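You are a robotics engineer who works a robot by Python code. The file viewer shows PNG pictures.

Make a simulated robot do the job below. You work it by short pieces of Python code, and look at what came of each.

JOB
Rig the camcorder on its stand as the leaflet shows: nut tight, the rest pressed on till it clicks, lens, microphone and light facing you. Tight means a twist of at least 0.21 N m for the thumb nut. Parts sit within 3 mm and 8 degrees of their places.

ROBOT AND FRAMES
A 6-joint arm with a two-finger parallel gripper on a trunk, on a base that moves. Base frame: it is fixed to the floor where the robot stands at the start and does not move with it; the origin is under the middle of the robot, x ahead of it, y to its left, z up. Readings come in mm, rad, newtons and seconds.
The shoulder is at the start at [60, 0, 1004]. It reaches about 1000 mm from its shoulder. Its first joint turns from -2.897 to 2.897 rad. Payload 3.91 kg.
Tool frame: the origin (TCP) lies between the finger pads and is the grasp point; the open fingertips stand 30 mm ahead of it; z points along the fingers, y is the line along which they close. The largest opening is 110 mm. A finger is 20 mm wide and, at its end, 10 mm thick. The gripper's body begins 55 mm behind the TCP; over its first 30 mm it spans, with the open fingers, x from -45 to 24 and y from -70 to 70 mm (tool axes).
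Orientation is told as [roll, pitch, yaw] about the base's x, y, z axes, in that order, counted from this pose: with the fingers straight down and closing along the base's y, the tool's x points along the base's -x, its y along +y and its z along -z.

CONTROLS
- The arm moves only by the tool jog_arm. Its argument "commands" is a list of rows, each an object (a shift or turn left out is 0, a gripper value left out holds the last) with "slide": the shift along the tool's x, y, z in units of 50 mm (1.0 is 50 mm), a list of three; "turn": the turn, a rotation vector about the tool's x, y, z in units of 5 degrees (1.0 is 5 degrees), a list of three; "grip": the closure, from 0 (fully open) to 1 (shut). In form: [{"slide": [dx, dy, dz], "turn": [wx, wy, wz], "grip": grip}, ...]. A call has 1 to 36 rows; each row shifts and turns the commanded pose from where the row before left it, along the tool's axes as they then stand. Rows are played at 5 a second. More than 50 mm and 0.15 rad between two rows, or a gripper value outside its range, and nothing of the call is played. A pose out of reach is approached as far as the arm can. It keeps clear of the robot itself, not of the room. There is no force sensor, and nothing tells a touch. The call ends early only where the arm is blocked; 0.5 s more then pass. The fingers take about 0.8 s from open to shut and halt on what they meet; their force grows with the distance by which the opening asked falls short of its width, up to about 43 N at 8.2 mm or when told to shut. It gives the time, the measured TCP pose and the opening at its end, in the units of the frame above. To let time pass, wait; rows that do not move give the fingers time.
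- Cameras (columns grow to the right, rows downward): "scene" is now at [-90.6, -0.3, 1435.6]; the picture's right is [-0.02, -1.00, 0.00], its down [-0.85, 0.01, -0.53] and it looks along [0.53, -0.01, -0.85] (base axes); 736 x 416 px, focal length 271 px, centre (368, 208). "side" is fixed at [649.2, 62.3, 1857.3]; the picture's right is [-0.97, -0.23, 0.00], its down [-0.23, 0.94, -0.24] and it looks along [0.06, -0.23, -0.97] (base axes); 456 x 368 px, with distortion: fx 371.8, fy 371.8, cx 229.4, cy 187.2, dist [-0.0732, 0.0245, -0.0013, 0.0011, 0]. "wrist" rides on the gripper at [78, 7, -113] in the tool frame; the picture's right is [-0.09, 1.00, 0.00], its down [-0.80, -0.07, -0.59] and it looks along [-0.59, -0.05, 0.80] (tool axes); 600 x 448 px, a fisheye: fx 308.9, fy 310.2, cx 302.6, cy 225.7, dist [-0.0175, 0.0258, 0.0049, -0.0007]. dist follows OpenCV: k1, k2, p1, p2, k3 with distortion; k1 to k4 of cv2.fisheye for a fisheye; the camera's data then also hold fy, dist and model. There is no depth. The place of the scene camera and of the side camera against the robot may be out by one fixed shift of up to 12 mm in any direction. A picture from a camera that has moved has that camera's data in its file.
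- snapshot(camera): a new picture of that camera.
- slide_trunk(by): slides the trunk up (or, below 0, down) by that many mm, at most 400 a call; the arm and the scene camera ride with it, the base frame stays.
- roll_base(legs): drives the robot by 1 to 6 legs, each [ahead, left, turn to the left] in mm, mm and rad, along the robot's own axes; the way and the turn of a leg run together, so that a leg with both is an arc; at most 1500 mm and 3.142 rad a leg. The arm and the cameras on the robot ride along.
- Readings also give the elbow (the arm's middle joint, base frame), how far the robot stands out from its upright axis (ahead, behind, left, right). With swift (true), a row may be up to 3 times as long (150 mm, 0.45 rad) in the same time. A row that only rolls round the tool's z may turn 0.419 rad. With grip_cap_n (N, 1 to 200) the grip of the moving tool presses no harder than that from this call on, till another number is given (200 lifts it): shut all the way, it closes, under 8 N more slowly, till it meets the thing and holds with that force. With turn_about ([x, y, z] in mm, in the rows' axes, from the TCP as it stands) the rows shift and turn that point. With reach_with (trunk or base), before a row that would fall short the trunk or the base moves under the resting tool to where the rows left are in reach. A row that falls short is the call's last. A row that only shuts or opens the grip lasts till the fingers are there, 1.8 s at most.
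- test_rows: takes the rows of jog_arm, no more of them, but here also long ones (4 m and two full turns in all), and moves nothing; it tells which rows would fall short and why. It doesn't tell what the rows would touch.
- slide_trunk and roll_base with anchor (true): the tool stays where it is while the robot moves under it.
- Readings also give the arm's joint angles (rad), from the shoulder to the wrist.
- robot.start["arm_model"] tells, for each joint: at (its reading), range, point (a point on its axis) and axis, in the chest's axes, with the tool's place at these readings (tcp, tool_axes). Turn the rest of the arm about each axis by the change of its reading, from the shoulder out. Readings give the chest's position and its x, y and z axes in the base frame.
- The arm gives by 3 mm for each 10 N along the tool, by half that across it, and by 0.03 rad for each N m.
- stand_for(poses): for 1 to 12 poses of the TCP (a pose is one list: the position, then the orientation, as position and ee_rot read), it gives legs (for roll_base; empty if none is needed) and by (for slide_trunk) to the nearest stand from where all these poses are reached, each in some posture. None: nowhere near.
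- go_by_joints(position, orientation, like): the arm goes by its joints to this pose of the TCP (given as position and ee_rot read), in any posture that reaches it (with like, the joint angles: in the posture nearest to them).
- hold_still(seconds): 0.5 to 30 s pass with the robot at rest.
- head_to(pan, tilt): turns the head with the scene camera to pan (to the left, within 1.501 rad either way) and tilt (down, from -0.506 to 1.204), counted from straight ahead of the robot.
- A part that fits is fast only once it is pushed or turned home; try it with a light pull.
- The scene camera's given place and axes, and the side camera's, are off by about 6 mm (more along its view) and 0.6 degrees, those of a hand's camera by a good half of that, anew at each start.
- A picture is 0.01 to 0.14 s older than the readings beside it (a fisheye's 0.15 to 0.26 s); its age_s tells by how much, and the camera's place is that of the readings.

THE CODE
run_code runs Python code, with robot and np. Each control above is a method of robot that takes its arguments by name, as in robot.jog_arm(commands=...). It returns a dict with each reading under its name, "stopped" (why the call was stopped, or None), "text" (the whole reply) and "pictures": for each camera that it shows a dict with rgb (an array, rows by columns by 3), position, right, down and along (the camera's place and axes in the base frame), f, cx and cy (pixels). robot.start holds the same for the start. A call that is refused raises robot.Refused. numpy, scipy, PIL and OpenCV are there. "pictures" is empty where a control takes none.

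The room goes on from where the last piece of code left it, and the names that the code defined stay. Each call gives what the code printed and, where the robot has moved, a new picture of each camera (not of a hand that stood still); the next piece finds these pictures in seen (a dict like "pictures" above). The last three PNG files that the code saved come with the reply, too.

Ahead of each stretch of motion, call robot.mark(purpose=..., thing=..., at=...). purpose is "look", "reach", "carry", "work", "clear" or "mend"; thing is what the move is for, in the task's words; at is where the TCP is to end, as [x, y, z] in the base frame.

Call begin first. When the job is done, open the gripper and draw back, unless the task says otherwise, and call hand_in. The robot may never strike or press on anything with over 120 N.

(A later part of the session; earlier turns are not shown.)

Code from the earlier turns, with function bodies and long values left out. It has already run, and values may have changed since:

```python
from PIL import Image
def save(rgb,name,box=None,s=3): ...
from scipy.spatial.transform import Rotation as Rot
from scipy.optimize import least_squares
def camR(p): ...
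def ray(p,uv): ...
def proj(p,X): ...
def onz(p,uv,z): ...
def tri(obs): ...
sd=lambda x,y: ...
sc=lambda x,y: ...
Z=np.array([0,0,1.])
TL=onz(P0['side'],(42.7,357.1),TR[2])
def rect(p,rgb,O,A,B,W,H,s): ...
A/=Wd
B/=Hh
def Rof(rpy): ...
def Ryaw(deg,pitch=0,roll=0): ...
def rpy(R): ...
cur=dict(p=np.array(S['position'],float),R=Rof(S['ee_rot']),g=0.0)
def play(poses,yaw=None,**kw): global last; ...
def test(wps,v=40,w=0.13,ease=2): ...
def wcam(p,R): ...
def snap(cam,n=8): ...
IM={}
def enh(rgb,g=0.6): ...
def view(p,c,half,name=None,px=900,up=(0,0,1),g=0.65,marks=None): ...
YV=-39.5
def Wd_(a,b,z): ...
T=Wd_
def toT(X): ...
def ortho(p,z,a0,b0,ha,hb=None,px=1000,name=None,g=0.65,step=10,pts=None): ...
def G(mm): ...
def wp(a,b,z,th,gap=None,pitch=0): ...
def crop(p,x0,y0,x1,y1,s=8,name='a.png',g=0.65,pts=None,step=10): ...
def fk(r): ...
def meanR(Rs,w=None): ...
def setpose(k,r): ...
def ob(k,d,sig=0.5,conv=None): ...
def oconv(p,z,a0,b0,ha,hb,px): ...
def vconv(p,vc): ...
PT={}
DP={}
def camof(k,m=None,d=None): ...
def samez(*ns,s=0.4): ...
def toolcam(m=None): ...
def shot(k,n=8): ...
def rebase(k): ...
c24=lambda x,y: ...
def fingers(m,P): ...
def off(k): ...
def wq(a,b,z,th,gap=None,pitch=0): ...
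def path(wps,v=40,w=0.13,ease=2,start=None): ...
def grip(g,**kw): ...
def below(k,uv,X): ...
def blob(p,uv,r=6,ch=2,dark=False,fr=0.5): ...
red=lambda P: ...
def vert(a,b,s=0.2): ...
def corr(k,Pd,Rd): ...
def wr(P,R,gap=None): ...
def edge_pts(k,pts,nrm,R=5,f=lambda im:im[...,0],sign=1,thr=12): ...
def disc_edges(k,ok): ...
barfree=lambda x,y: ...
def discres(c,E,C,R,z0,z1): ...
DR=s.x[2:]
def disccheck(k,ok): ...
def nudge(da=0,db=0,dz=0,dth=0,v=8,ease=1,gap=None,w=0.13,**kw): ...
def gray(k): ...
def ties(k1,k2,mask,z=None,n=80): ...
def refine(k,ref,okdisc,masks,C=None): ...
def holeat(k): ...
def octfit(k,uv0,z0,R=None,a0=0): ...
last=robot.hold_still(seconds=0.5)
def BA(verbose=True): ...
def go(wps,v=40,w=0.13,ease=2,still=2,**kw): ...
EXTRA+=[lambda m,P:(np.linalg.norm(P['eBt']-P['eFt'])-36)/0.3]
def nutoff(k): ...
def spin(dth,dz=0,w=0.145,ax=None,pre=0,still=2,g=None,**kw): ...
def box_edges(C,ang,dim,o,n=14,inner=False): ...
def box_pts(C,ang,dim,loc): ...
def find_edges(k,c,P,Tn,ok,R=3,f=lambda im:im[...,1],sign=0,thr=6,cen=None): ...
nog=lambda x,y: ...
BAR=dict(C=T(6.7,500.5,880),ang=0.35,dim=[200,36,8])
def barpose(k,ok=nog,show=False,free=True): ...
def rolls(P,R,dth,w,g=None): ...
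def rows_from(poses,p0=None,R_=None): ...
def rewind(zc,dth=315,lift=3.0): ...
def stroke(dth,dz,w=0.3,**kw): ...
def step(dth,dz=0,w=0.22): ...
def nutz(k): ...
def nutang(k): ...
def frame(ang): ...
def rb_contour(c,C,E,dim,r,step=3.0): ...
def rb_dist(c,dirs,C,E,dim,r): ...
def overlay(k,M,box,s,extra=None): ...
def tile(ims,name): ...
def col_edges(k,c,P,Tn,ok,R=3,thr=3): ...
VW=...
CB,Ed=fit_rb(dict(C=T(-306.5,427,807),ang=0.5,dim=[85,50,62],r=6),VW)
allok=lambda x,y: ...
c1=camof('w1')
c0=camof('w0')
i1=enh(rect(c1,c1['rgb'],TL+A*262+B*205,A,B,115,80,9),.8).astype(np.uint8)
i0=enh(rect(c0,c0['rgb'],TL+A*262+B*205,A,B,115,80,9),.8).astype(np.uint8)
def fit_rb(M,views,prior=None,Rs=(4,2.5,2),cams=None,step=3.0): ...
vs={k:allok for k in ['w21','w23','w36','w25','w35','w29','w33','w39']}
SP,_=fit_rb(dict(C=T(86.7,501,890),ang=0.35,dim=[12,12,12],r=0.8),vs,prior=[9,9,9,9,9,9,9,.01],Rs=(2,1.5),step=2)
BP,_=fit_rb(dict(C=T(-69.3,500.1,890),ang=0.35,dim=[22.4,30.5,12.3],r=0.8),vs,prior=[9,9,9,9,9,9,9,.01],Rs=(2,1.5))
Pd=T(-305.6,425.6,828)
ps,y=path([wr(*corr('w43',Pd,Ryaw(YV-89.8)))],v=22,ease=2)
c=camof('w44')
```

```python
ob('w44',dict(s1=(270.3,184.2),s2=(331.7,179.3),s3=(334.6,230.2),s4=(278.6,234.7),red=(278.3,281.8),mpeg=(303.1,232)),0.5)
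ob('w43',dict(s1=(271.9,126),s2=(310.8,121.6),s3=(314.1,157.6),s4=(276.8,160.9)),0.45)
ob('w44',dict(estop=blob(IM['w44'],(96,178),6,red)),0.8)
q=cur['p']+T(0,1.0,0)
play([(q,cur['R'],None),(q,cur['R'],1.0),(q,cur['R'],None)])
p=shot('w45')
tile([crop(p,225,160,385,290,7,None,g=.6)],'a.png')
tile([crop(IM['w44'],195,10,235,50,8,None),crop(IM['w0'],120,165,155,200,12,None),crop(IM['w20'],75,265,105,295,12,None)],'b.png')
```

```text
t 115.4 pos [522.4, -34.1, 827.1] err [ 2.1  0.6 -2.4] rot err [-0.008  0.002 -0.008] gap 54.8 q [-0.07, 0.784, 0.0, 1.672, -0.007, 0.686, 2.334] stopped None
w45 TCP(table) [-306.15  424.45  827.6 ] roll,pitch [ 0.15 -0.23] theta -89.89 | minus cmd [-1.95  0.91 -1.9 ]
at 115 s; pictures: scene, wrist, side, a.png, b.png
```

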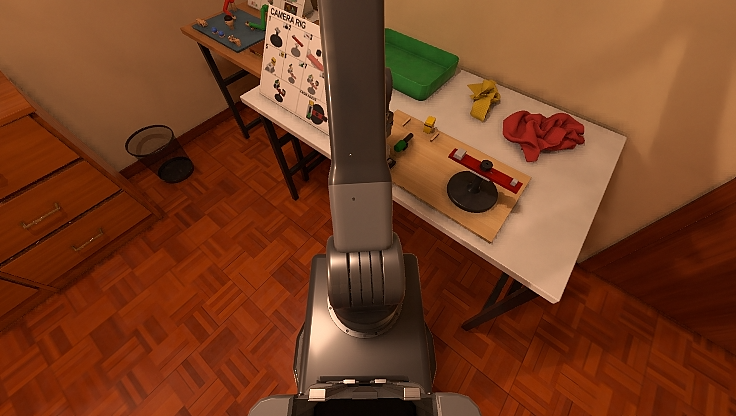

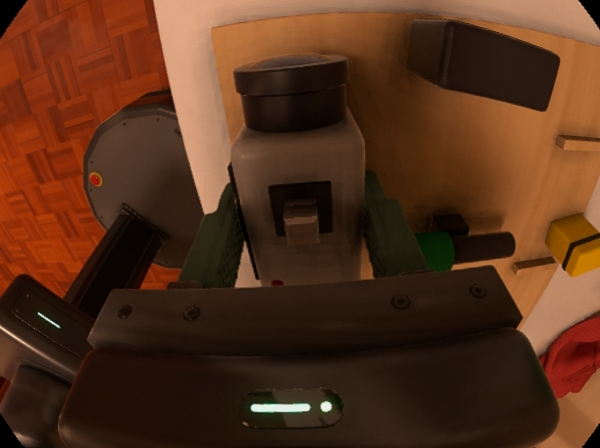

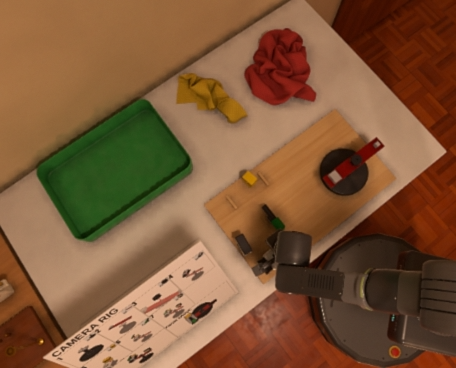

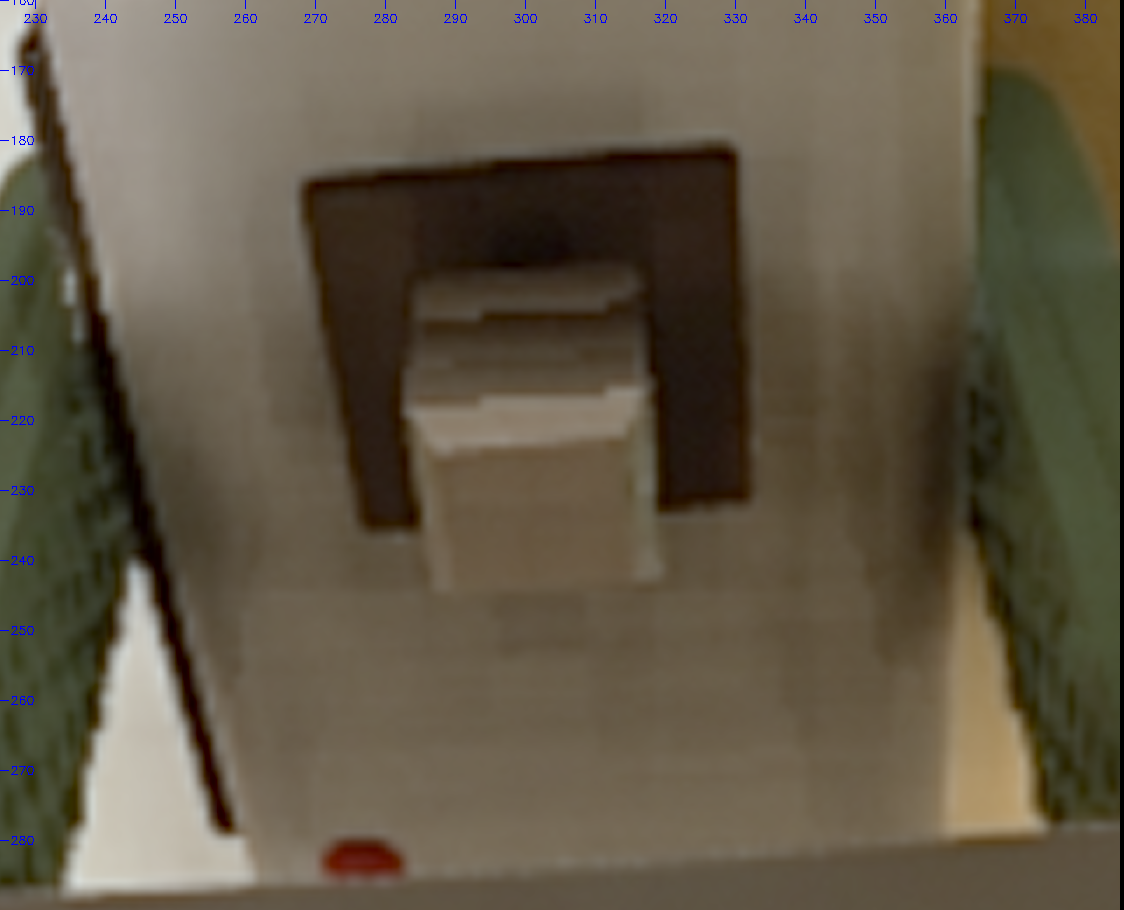

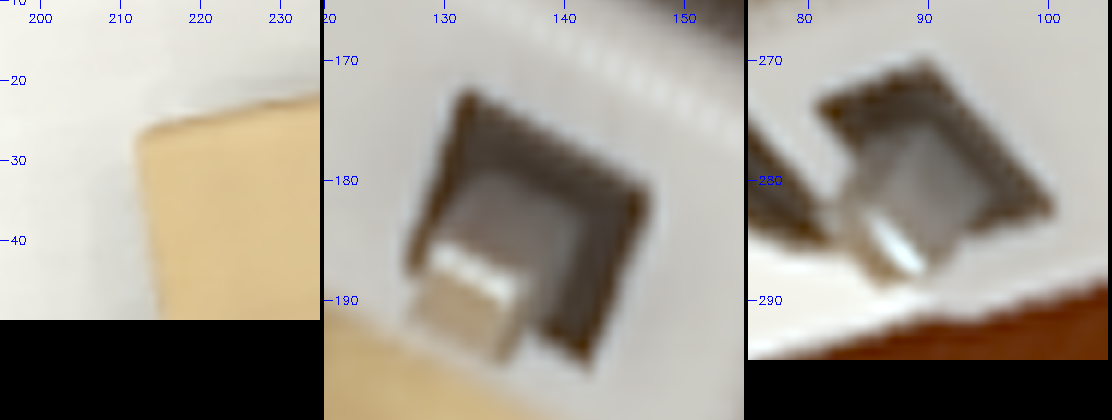

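```python
ob('w0',dict(s4=(132,172.2),s1=(147.4,180.8),s2=(142.2,196.3),s3=(126.6,187.7)),0.6);ob('w20',dict(s3=(89.8,269.6),s2=(80.5,273.8),s4=(100.8,282.6)),0.6)
ob('w44',dict(bFL=(211.8,26.8)),0.5)
EXTRA+=[samez('s1','s2','s3','s4',s=.5)]
BA(['red','mpeg','bpeg','shB','shF','bFL','s1','s2','s3','s4'])
VW['w44']=lambda x,y:not(246<x<347 and y<125) and y<272
CB,Ed=fit_rb(CB,VW,Rs=(2.5,2))
print('shoe centre',toT(np.mean([PT[n] for n in ['s1','s2','s3','s4']],0)))
def pnp(k,obs,pts,d0=None):
    ns=list(obs);s=least_squares(lambda d:np.r_[((proj(camof(k,None,d),[pts[n] for n in ns])-[obs[n] for n in ns])/.4).ravel(),d/[2,2,.5,.002,.002,.02]],np.zeros(6),x_scale='jac')
    print('pnp resid px',(s.fun[:-6]*.4).round(1),'d',s.x);return camof(k,None,s.x)
c=pnp('w45',dict(s1=(268.1,185.7),s2=(330.3,180.7),s3=(332.4,231.7),s4=(276.3,235.8),mpeg=(302.2,233.6)),PT)
SOCK=CB['C'].copy();SOCK[2]=775
hK=c['TR'].T@(SOCK-c['TP']);RK=c['TR'].T@frame(CB['ang']).T
print('socket in hand',hK,'\n',RK,toT(c['TP']))
```

```text
cost 47.0 n 162 mount [1.085 0.151 0.86 ] [-0.307  0.072 -0.012] sd [0.312 0.219 0.349] [0.053 0.093 0.078]
w8 [-0.8 -0.1  0. ] [-0.    0.02  0.07] []
    bFL [-392.3  385.8  774.1] sd [0.4 0.5 0.8]
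   bpeg [-248.5  427.1  799.7] sd [0.6 0.8 1.1]
   mpeg [-317.6  426.1  853. ] sd [0.4 0.5 0.7]
    red [-275.7  410.3  837.3] sd [0.4 0.4 0.5]
     s1 [-329.5  414.5  838. ] sd [0.4 0.4 0.7]
     s2 [-329.9  437.8  838.4] sd [0.4 0.4 0.7]
     s3 [-306.   438.2  838.4] sd [0.4 0.5 0.6]
     s4 [-305.9  414.5  838.4] sd [0.4 0.4 0.6]
    shB [-237.4  447.7  787.3] sd [0.6 0.9 1.3]
    shF [-236.1  407.2  787.5] sd [0.6 1.  1.3]
centre [-305.71  426.12  805.53] ang -0.22 dim [84.76 52.25 65.2 ] r 8.51 top 838.14 bottom 772.93 | sd [0.09 0.02 0.14 0.06 0.27 0.09 0.47 0.31] n {'w43': 104, 'w0': 39, 'w20': 36, 'w1': 19, 'w2': 25, 'w44': 109} mad px 0.26
shoe centre [-317.826  426.244  838.302]
pnp resid px [ 0.2  0.1  0.   0.1  0.4 -0.  -0.  -0.  -0.5 -0.1] d [-0.047 -0.821  0.011 -0.    -0.     0.007]
socket in hand [ 0.419  1.015 52.612] 
 [[-1.    -0.012 -0.004]
 [-0.012  1.     0.003]
 [ 0.004  0.003 -1.   ]] [-305.487  424.937  827.61 ]
at 115 s; pictures: none, as the robot has not moved
```

```python
hK=np.array([0.5,1.05,52.6]);OFF=np.array([-1.2,0.5,-2.0])
W=[wq(-304,425,885,-86),wq(-230,455,955,-45),wq(-128,492,975,0.5)]
test(W,v=32)
robot.mark(purpose='carry',thing='camcorder',at=T(-68.4,500.5,937).tolist())
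go(W,v=32)
p=shot('w46'); save(enh(p['rgb']),'a.png',None,2.4)
tile([crop(p,225,160,385,290,7,None,g=.6,pts=[(268.1,185.7),(330.3,180.7),(332.4,231.7),(276.3,235.8)])],'b.png')
```

```text
16 rows
every row is in reach
t 119.6 pos [459.3, -214.4, 975.6] err [-0.6  0.4 -1.4] rot err [-0.003 -0.001 -0.009] gap 54.8 q [0.346, 0.499, 0.0, 1.6, -0.003, 1.04, 0.344] stopped None
w46 TCP(table) [-126.79  491.53  975.38] roll,pitch [-0.1  -0.12] theta 0.05 | minus cmd [ 0.01  0.03 -1.62]
at 120 s; pictures: scene, wrist, side, a.png, b.png
```

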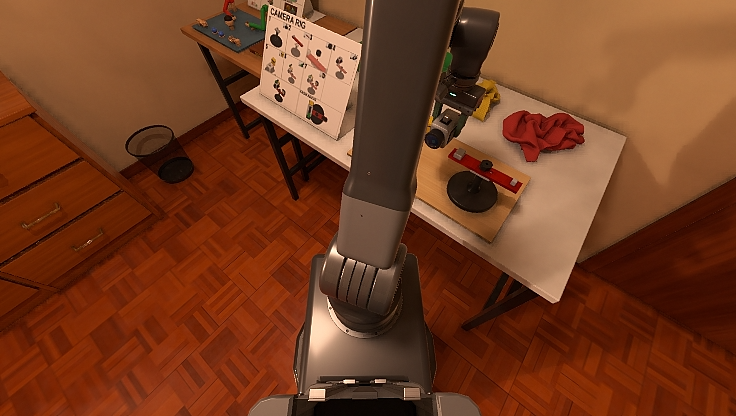

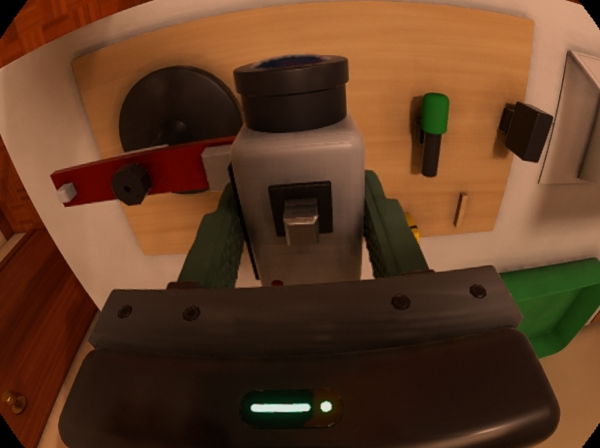

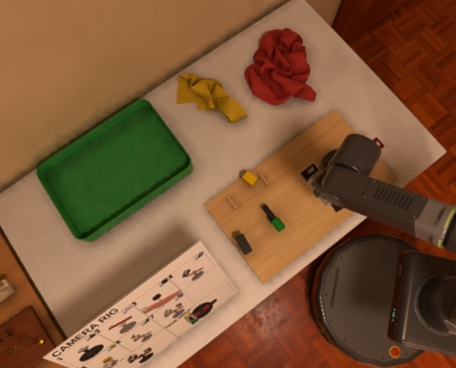

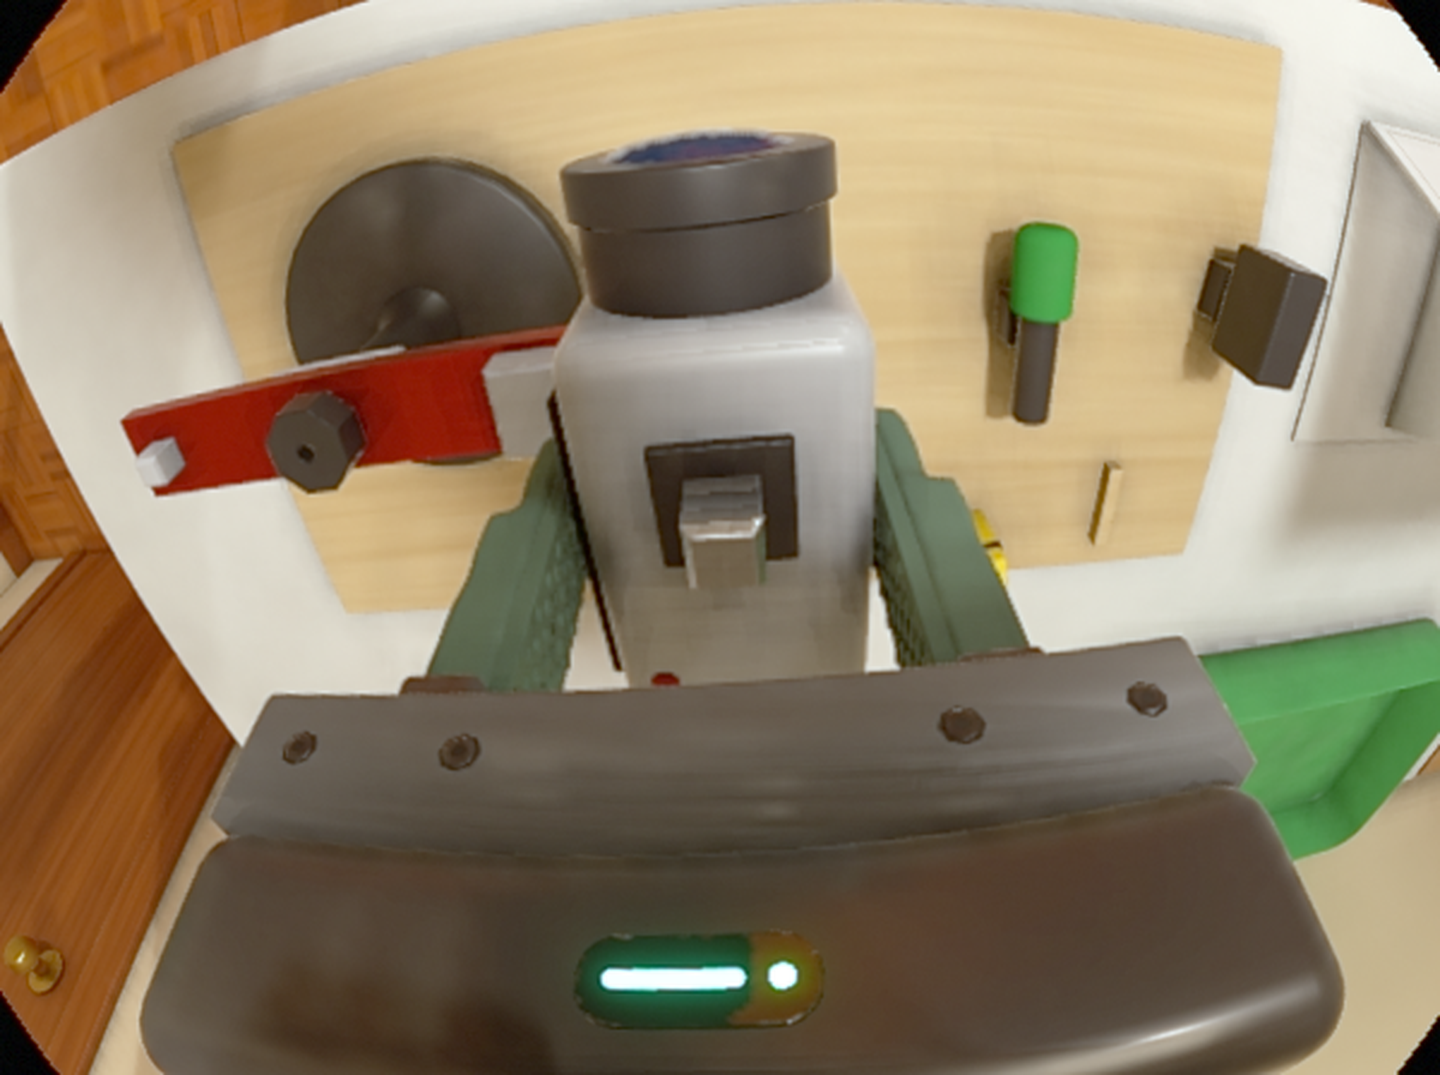

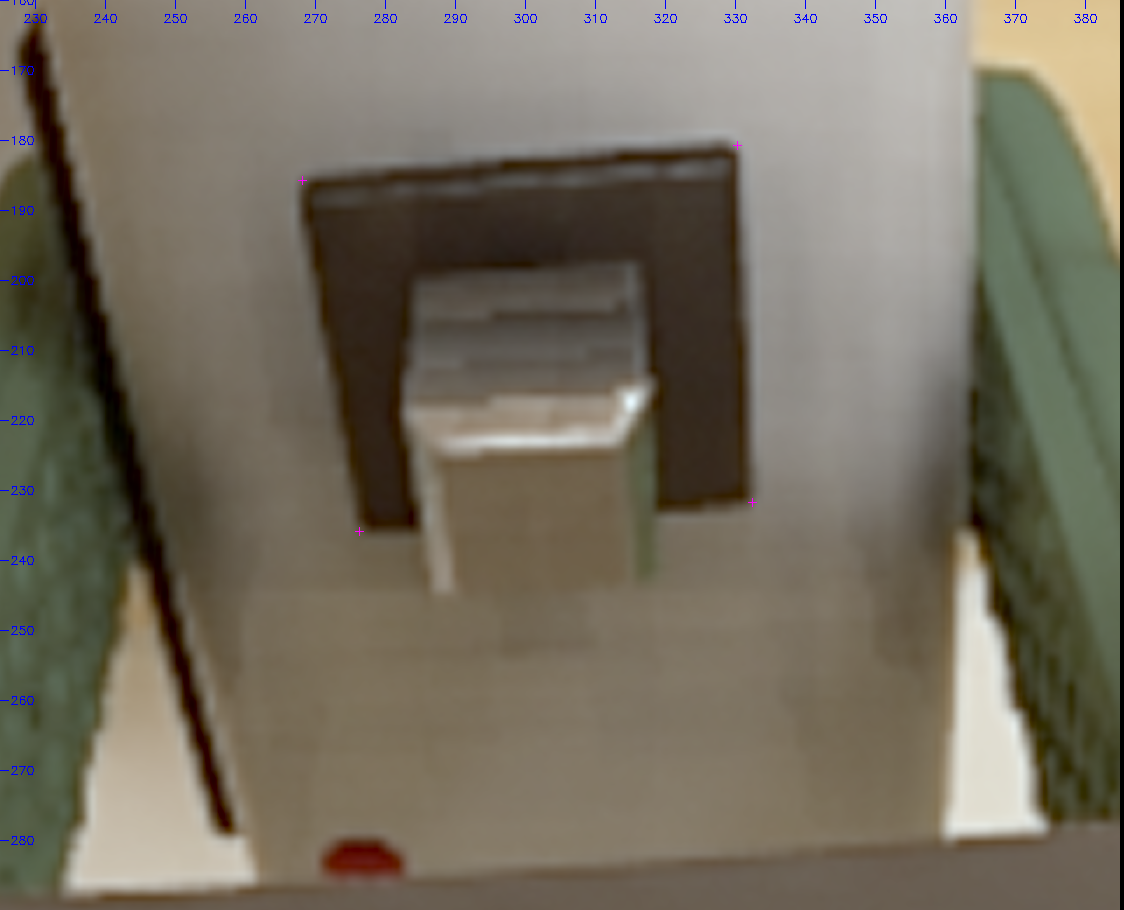

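```python
BARM=dict(C=BAR['C'],ang=0.35,dim=[200,36,8],r=0.3)
def inside(c,q,M,pad=1.5): return rb_dist(c,ray(c,q).reshape(-1,3),M['C'],frame(M['ang']),M['dim'],M['r'])<pad
NUTM=dict(C=T(6.7,500.5,895),ang=0,dim=[33,33,17],r=7);PLM=dict(C=T(6.7,500.5,871),ang=0,dim=[56,36,9],r=1);COLM=dict(C=T(6.7,500.5,830),ang=0,dim=[26,26,90],r=10)
def locate(k,ok,models,occ=(),disc=True,pts=None,show=None,d0=None):
    d=np.zeros(6) if d0 is None else d0.copy();sg=np.array([.8,.8,.6,.0015,.0015,.008])
    for R in (3,2,1.5):
        c=camof(k,None,d);Ed=[]
        for M in models:
            P,Tn=rb_contour(c,M['C'],frame(M['ang']),M['dim'],M['r'],4 if max(M['dim'])>50 else 2.5);q=proj(c,P);keep=np.ones(len(P),bool)
            for O in list(models)+list(occ):
                if O is not M and (O['C'][2]>M['C'][2] or O is PLM and M is BARM): keep&=~inside(c,q,O)
            Ed.append(col_edges(k,c,P[keep],Tn[keep],ok,R))
        De=np.zeros((0,2))
        if disc:
            an=np.radians(np.arange(0,360,5));D=np.c_[np.cos(an),np.sin(an),0*an];C=np.r_[BAR['C'][:2],783];q=proj(c,C+73*D);n=proj(c,C+74*D)-q;n/=np.linalg.norm(n,axis=1)[:,None]
            keep=np.array([ok(*x) for x in q])
            for O in list(models)+list(occ): keep&=~inside(c,q,O,5)
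            De=edge_pts(k,q[keep],n[keep],5).reshape(-1,2)
        def raw(d):
            c=camof(k,None,d);r=[rb_dist(c,ray(c,e).reshape(-1,3),M['C'],frame(M['ang']),M['dim'],M['r'])*c['f']/np.linalg.norm(c['position']-M['C'])/.4 for M,e in zip(models,Ed) if len(e)]
            if len(De): r.append(discres(c,De,BAR['C'],DR[0],775,DR[1])/.6)
            if pts: r.append(np.concatenate([(proj(c,X)-uv)/.2 for X,uv in pts]))
            return np.concatenate(r)
        for it in range(4):
            r=raw(d);wt=1/np.sqrt(1+(r/(1+3/(1+it)))**2);J=np.array([(raw(d+np.eye(6)[i]*sg[i]*.1)-r)/(sg[i]*.1) for i in range(6)]).T
            Jw=np.r_[J*wt[:,None],np.diag(1/sg)];d=d-np.linalg.lstsq(Jw,np.r_[r*wt,d/sg],rcond=None)[0]
    DP[k]=d;c=camof(k);e=np.degrees(rpy(c['TR']))
    print(k,'n',[len(x) for x in Ed],len(De),'mad',(np.median(np.abs(r))*.4).round(2),'d',toT(d[:3]).round(2),np.degrees(d[3:]).round(2),'TCP',toT(c['TP']).round(2),'rp',e[:2].round(2),'theta',((e[2]-YV+180)%360-180).round(2))
    if show: crop(IM[k],*show,1400/(show[2]-show[0]),'a.png',pts=np.concatenate(Ed+[De]))
    return c
okK=lambda x,y:(x<226 and not(y>178 and x>205-(y-200)*.45)) or x>385
c=locate('w46',okK,[BARM,BP,SP],[NUTM,PLM],show=(40,55,260,220))
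for k in ['w33','w39']: locate(k,nog,[BARM,BP,SP],[NUTM,PLM],d0=DP[k])
```

```text
w46 n [60, 27, 23] 30 mad 0.11 d [-1.24 -0.72  0.01] [-0.01  0.15  0.3 ] TCP [-128.03  490.81  975.39] rp [-0.2  -0.01] theta 0.35
w33 n [110, 82, 40] 39 mad 0.1 d [ 0.44  0.06 -0.68] [-0.05  0.03  0.64] TCP [  6.46 501.18 916.41] rp [ 0.07 -0.24] theta -13.24
w39 n [110, 82, 40] 39 mad 0.1 d [-0.05  0.6  -0.84] [-0.13 -0.    0.58] TCP [  6.38 501.13 916.32] rp [-0.03 -0.18] theta -13.03
at 120 s; pictures: a.png
```

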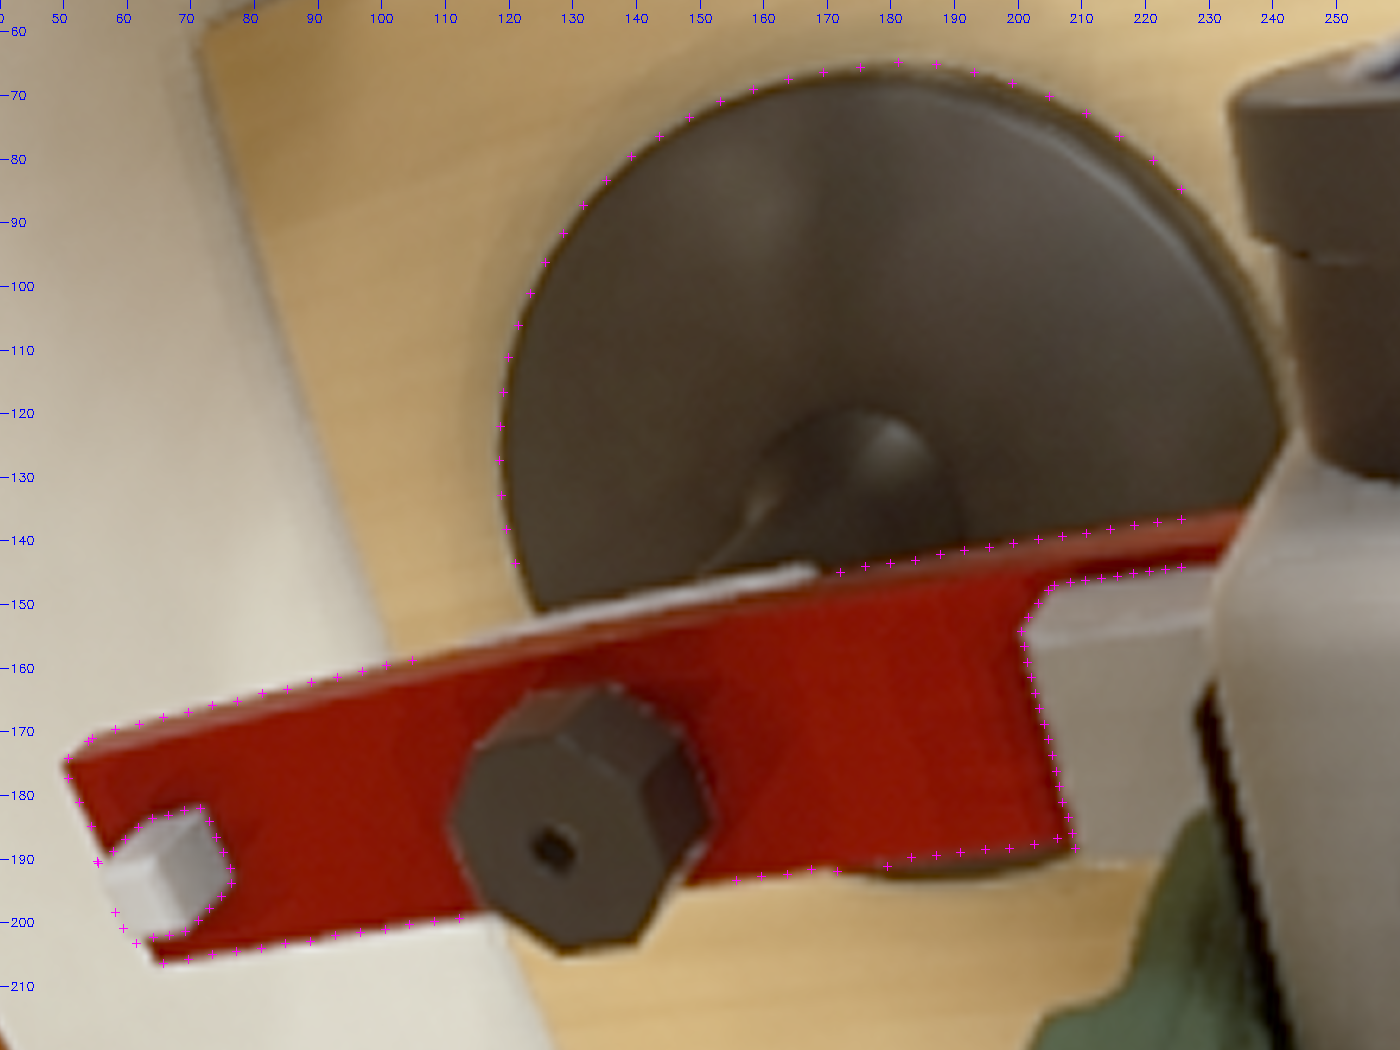

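```python
PEG=T(-69.4,500.05,896.5);Rd=Ryaw(YV+0.33);Pd=PEG+4*Z-Rd@hK
P,R=corr('w46',Pd,Rd)
go([wr(P+T(-6,-1,10),R),wr(P,R)],v=20)
def offs(k,h,tgt,ang=0.33):
    c=camof(k);e=toT(c['TP']+c['TR']@h-tgt);th=(np.degrees(rpy(c['TR']))[2]-YV-ang+45)%90-45;print('socket minus peg top',e.round(2),'turn',round(th,2));return e,th
p=shot('w47');locate('w47',okK,[BARM,SP],[NUTM,PLM,BP],show=(60,35,280,220));offs('w47',hK,PEG)
```

```text
t 121.3 pos [430.2, -267.0, 952.4] err [ 0.7  0.  -2.3] rot err [-0.005  0.003 -0.009] gap 54.8 q [0.478, 0.539, 0.0, 1.616, -0.003, 0.984, 0.211] stopped None
w47 TCP(table) [-67.55 502.12 952.55] roll,pitch [-0.09 -0.06] theta 0.08 | minus cmd [-0.43  0.88 -2.16]
w47 n [47, 30] 21 mad 0.11 d [-0.59 -0.65  0.8 ] [-0.02  0.09  0.4 ] TCP [-68.14 501.48 953.36] rp [-0.17  0.  ] theta 0.48
socket minus peg top [0.37 0.92 4.25] turn 0.15
at 121 s; pictures: scene, wrist, side, a.png
```

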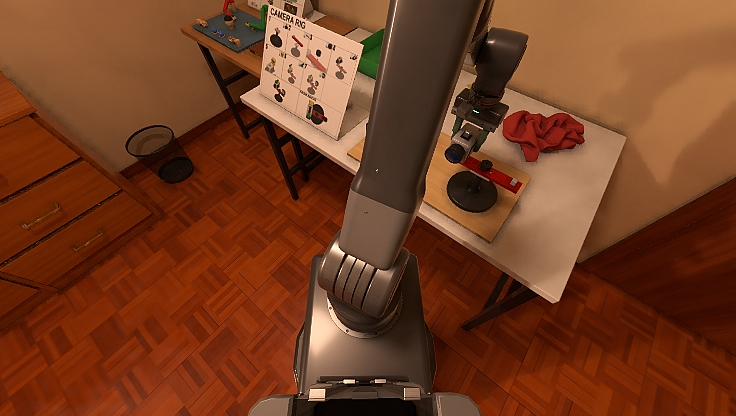

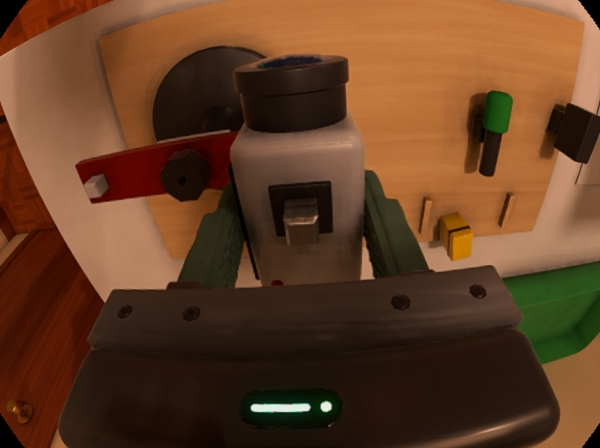

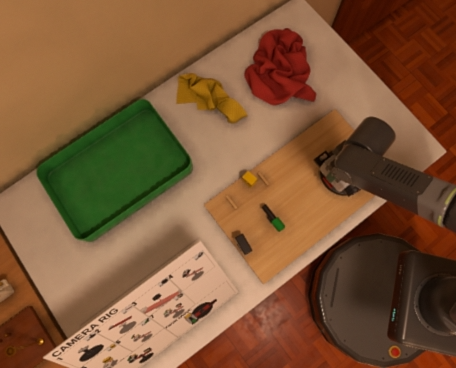

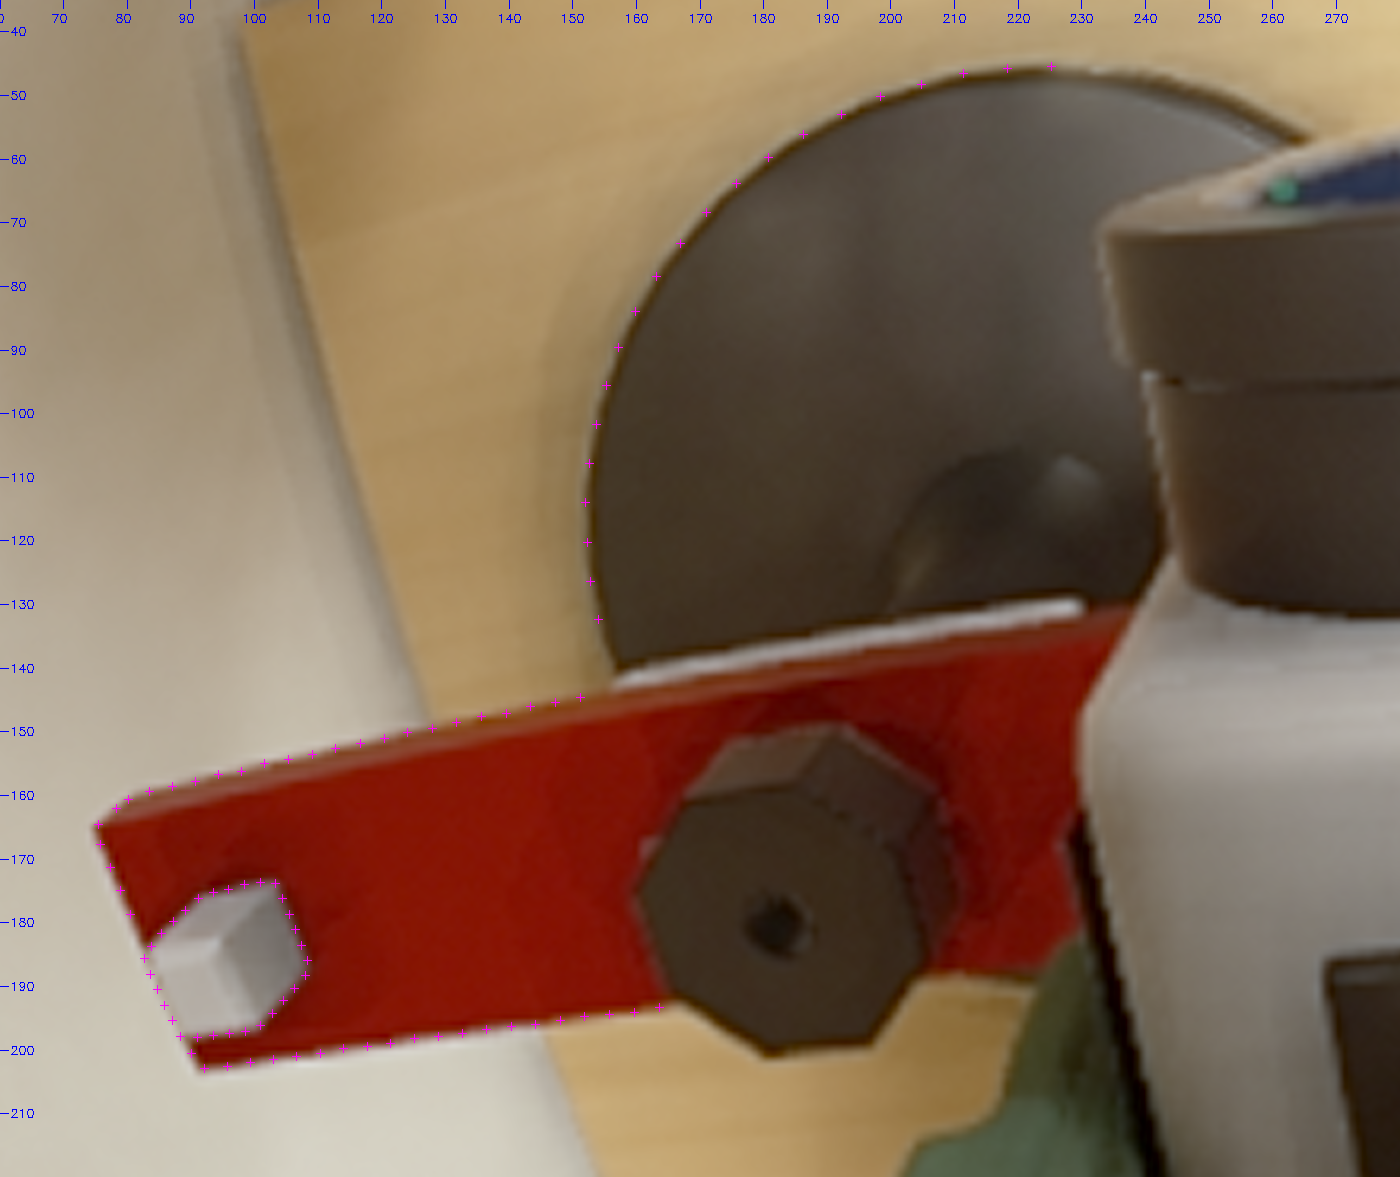

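```python
def sink(da,db,dzs,dth=0,still=2):
    p0=cur['p'].copy();R=Rot.from_rotvec([0,0,np.radians(dth)]).as_matrix()@cur['R']
    return play([(p0+T(da,db,dz),R,None) for dz in list(dzs)+[dzs[-1]]*still],cur['yaw']+dth)
sink(-0.4,-0.9,[-1.5,-4,-6.5,-9],-0.1)
p=shot('w48');locate('w48',okK,[BARM,SP],[NUTM,PLM,BP]);offs('w48',hK,PEG)
shoe=[(268.1,185.7),(330.3,180.7),(332.4,231.7),(276.3,235.8)]
crop(p,225,160,385,290,5,'b.png',g=.6,pts=shoe)
```

```text
t 122.8 pos [430.4, -264.7, 944.2] err [ 1.4  1.5 -1.5] rot err [-0.007  0.002 -0.007] gap 54.8 q [0.476, 0.552, 0.0, 1.628, -0.005, 0.96, 0.215] stopped None
w48 TCP(table) [-68.67 500.96 943.97] roll,pitch [-0.16 -0.09] theta 0.03 | minus cmd [-1.14  0.62 -1.74]
w48 n [47, 31] 21 mad 0.11 d [ 0.18 -0.52  0.68] [-0.04  0.11  0.39] TCP [-68.48 500.45 944.64] rp [-0.26 -0.03] theta 0.43
socket minus peg top [ 0.11 -0.08 -4.46] turn 0.1
at 123 s; pictures: scene, wrist, side, b.png
```

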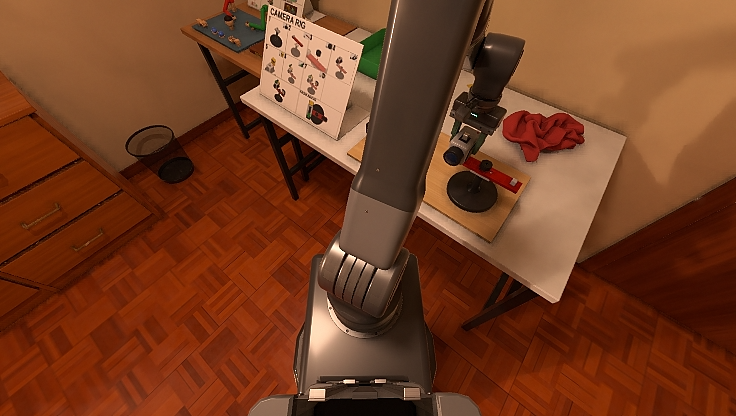

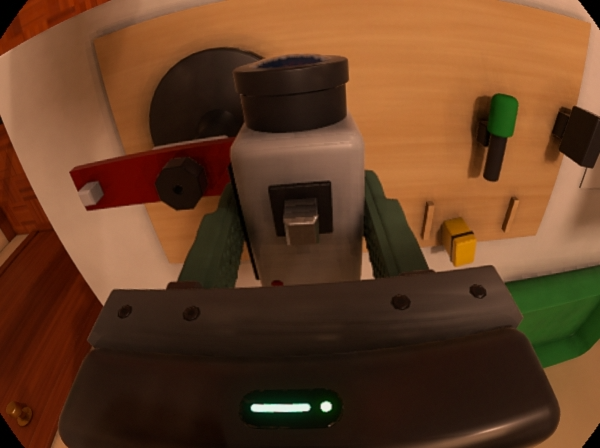

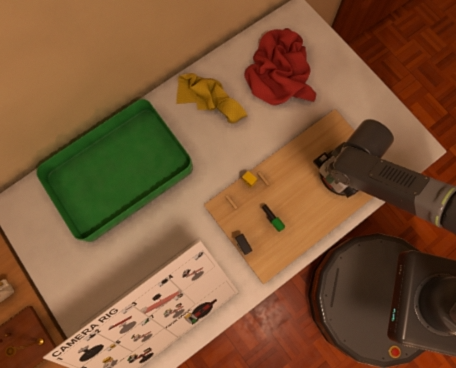

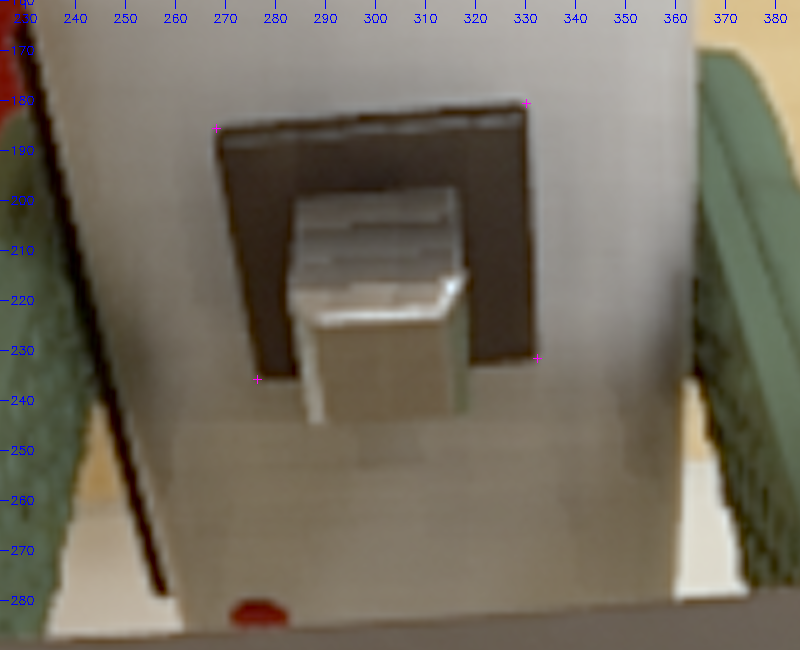

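```python
robot.mark(purpose='work',thing='camcorder',at=T(-68.5,500.5,936.6).tolist())
sink(0,0,[-3,-6,-9,-12,-14,-16])
p=shot('w49');locate('w49',okK,[BARM,SP],[NUTM,PLM,BP]);offs('w49',hK,PEG)
crop(p,225,160,385,290,5,'b.png',g=.6,pts=shoe)
```

```text
t 124.5 pos [429.1, -265.1, 935.8] err [0.1 1.1 6.1] rot err [-0.008  0.    -0.007] gap 54.8 q [0.476, 0.565, 0.0, 1.635, -0.007, 0.939, 0.215] stopped None
w49 TCP(table) [-68.05 500.28 936.07] roll,pitch [-0.21 -0.24] theta 0.07 | minus cmd [-0.52 -0.06  6.35]
w49 n [47, 32] 21 mad 0.11 d [-0.13  0.08  0.71] [-0.03  0.08  0.38] TCP [-68.18 500.36 936.77] rp [-0.29 -0.2 ] theta 0.45
socket minus peg top [  0.44  -0.01 -12.33] turn 0.12
at 125 s; pictures: scene, wrist, side, b.png
```

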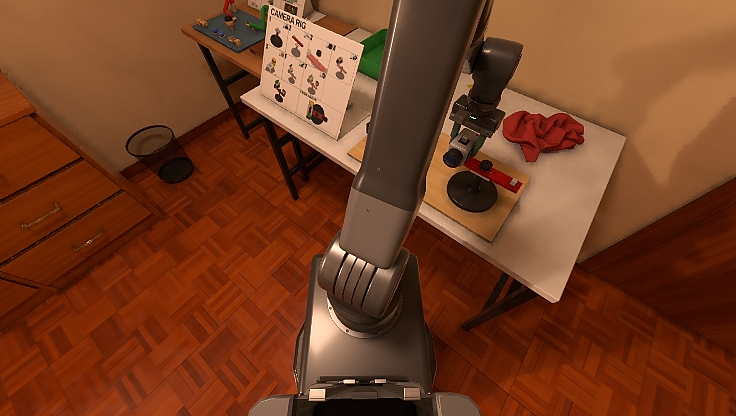

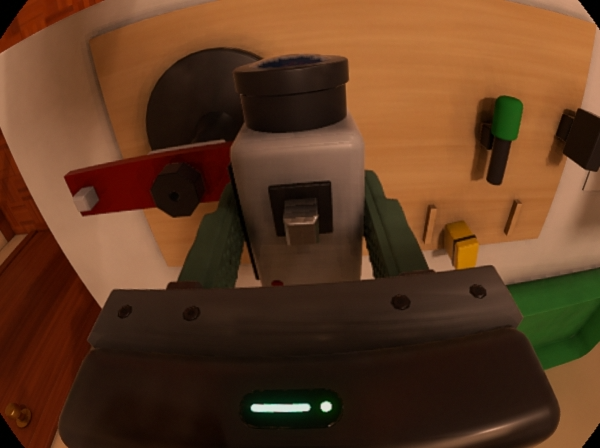

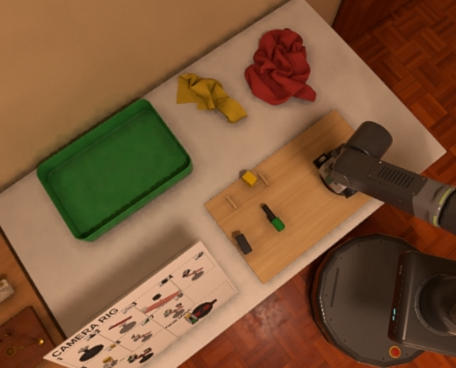

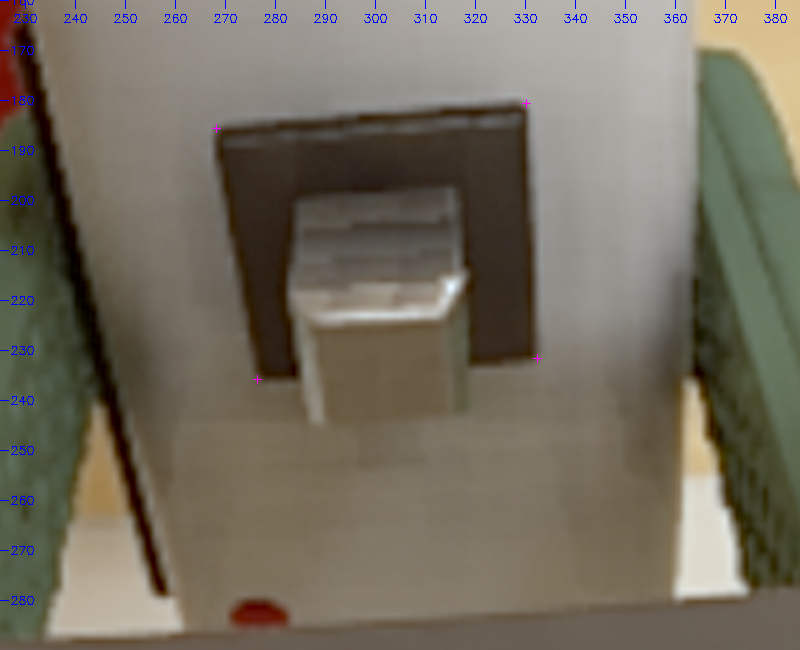

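```python
sink(0,0,[4,8,10.5])
p=shot('w50');locate('w50',okK,[BARM,SP],[NUTM,PLM,BP]);offs('w50',hK,PEG)
crop(p,225,160,385,290,5,'b.png',g=.6,pts=shoe)
```

```text
t 125.6 pos [429.1, -265.2, 935.8] err [ 0.1  1.  -4.4] rot err [-0.008  0.    -0.007] gap 54.8 q [0.476, 0.562, 0.0, 1.637, -0.007, 0.939, 0.216] stopped None
w50 TCP(table) [-68.1  500.42 936.29] roll,pitch [-0.2  -0.23] theta 0.04 | minus cmd [-0.58  0.07 -3.92]
w50 n [47, 32] 21 mad 0.1 d [-0.13 -0.09  0.61] [-0.04  0.08  0.41] TCP [-68.24 500.33 936.9 ] rp [-0.29 -0.18] theta 0.45
socket minus peg top [  0.38  -0.06 -12.21] turn 0.12
at 126 s; pictures: scene, wrist, side, b.png
```

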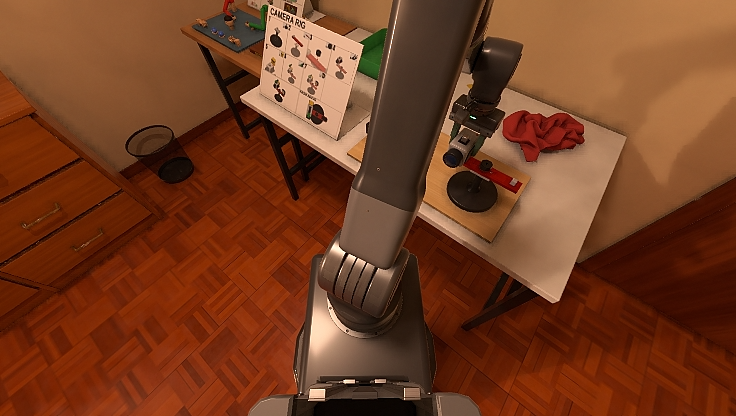

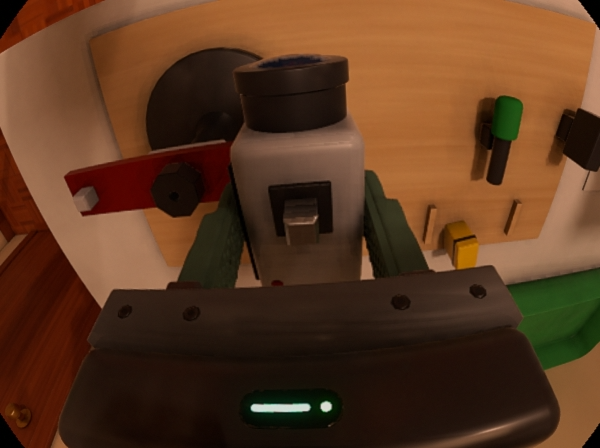

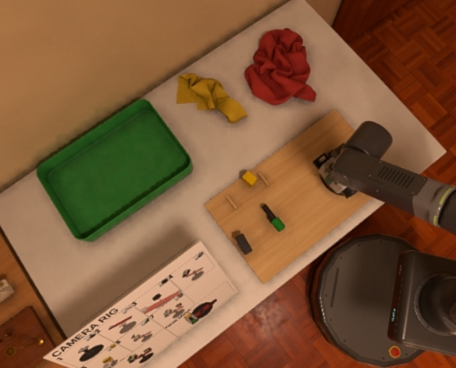

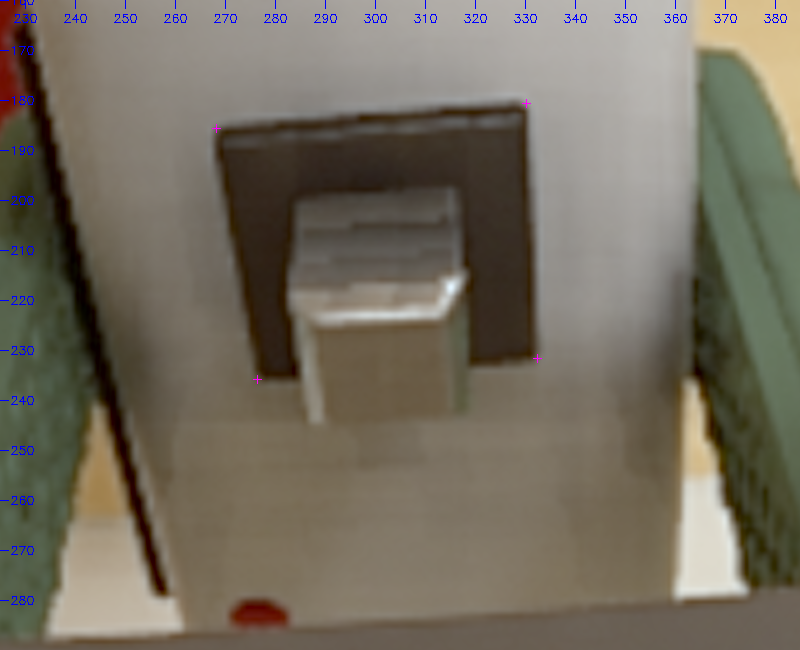

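```python
sink(0,0,[1.5])
p=shot('w51');locate('w51',okK,[BARM,SP],[NUTM,PLM,BP]);offs('w51',hK,PEG)
for k in ['w49','w50','w51']: print(blob(IM[k],(276.8,282),6,red).round(2))
c=camof('w51')
BT=dict(C=T(-240,648,798),ang=10,dim=[26,38,46],r=3)
for k in ['w17','w20','w33','w43','w47','w44']: print(k,proj(camof(k),BT['C']).round())
def ov(k,M,half=40,s=5,extra=None):
    u=proj(camof(k),M['C']);return overlay(k,M,(max(u[0]-half,0),max(u[1]-half,0),min(u[0]+half,600),u[1]+half),s,extra)
tile([ov(k,BT,45,5) for k in ['w17','w20','w33']],'a.png');tile([ov(k,BT,45,5) for k in ['w43','w47','w0']],'b.png')
```

```text
t 126.3 pos [429.1, -265.4, 936.0] err [ 0.1  0.8 -5.7] rot err [-0.007  0.    -0.006] gap 54.8 q [0.476, 0.56, 0.0, 1.639, -0.005, 0.939, 0.215] stopped None
w51 TCP(table) [-68.1  500.37 936.45] roll,pitch [-0.13 -0.18] theta 0.06 | minus cmd [-0.58  0.03 -5.26]
w51 n [47, 32] 21 mad 0.11 d [-0.02 -0.03  0.55] [-0.05  0.08  0.41] TCP [-68.12 500.35 937.01] rp [-0.22 -0.15] theta 0.47
socket minus peg top [  0.43  -0.08 -12.1 ] turn 0.14
[276.67 283.03]
[276.7  283.03]
[276.71 283.04]
w17 [145. 251.]
w20 [43. 95.]
w33 [549. 204.]
w43 [525. 195.]
w47 [454. 235.]
w44 [574. 244.]
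at 126 s; pictures: scene, wrist, side, a.png, b.png
```

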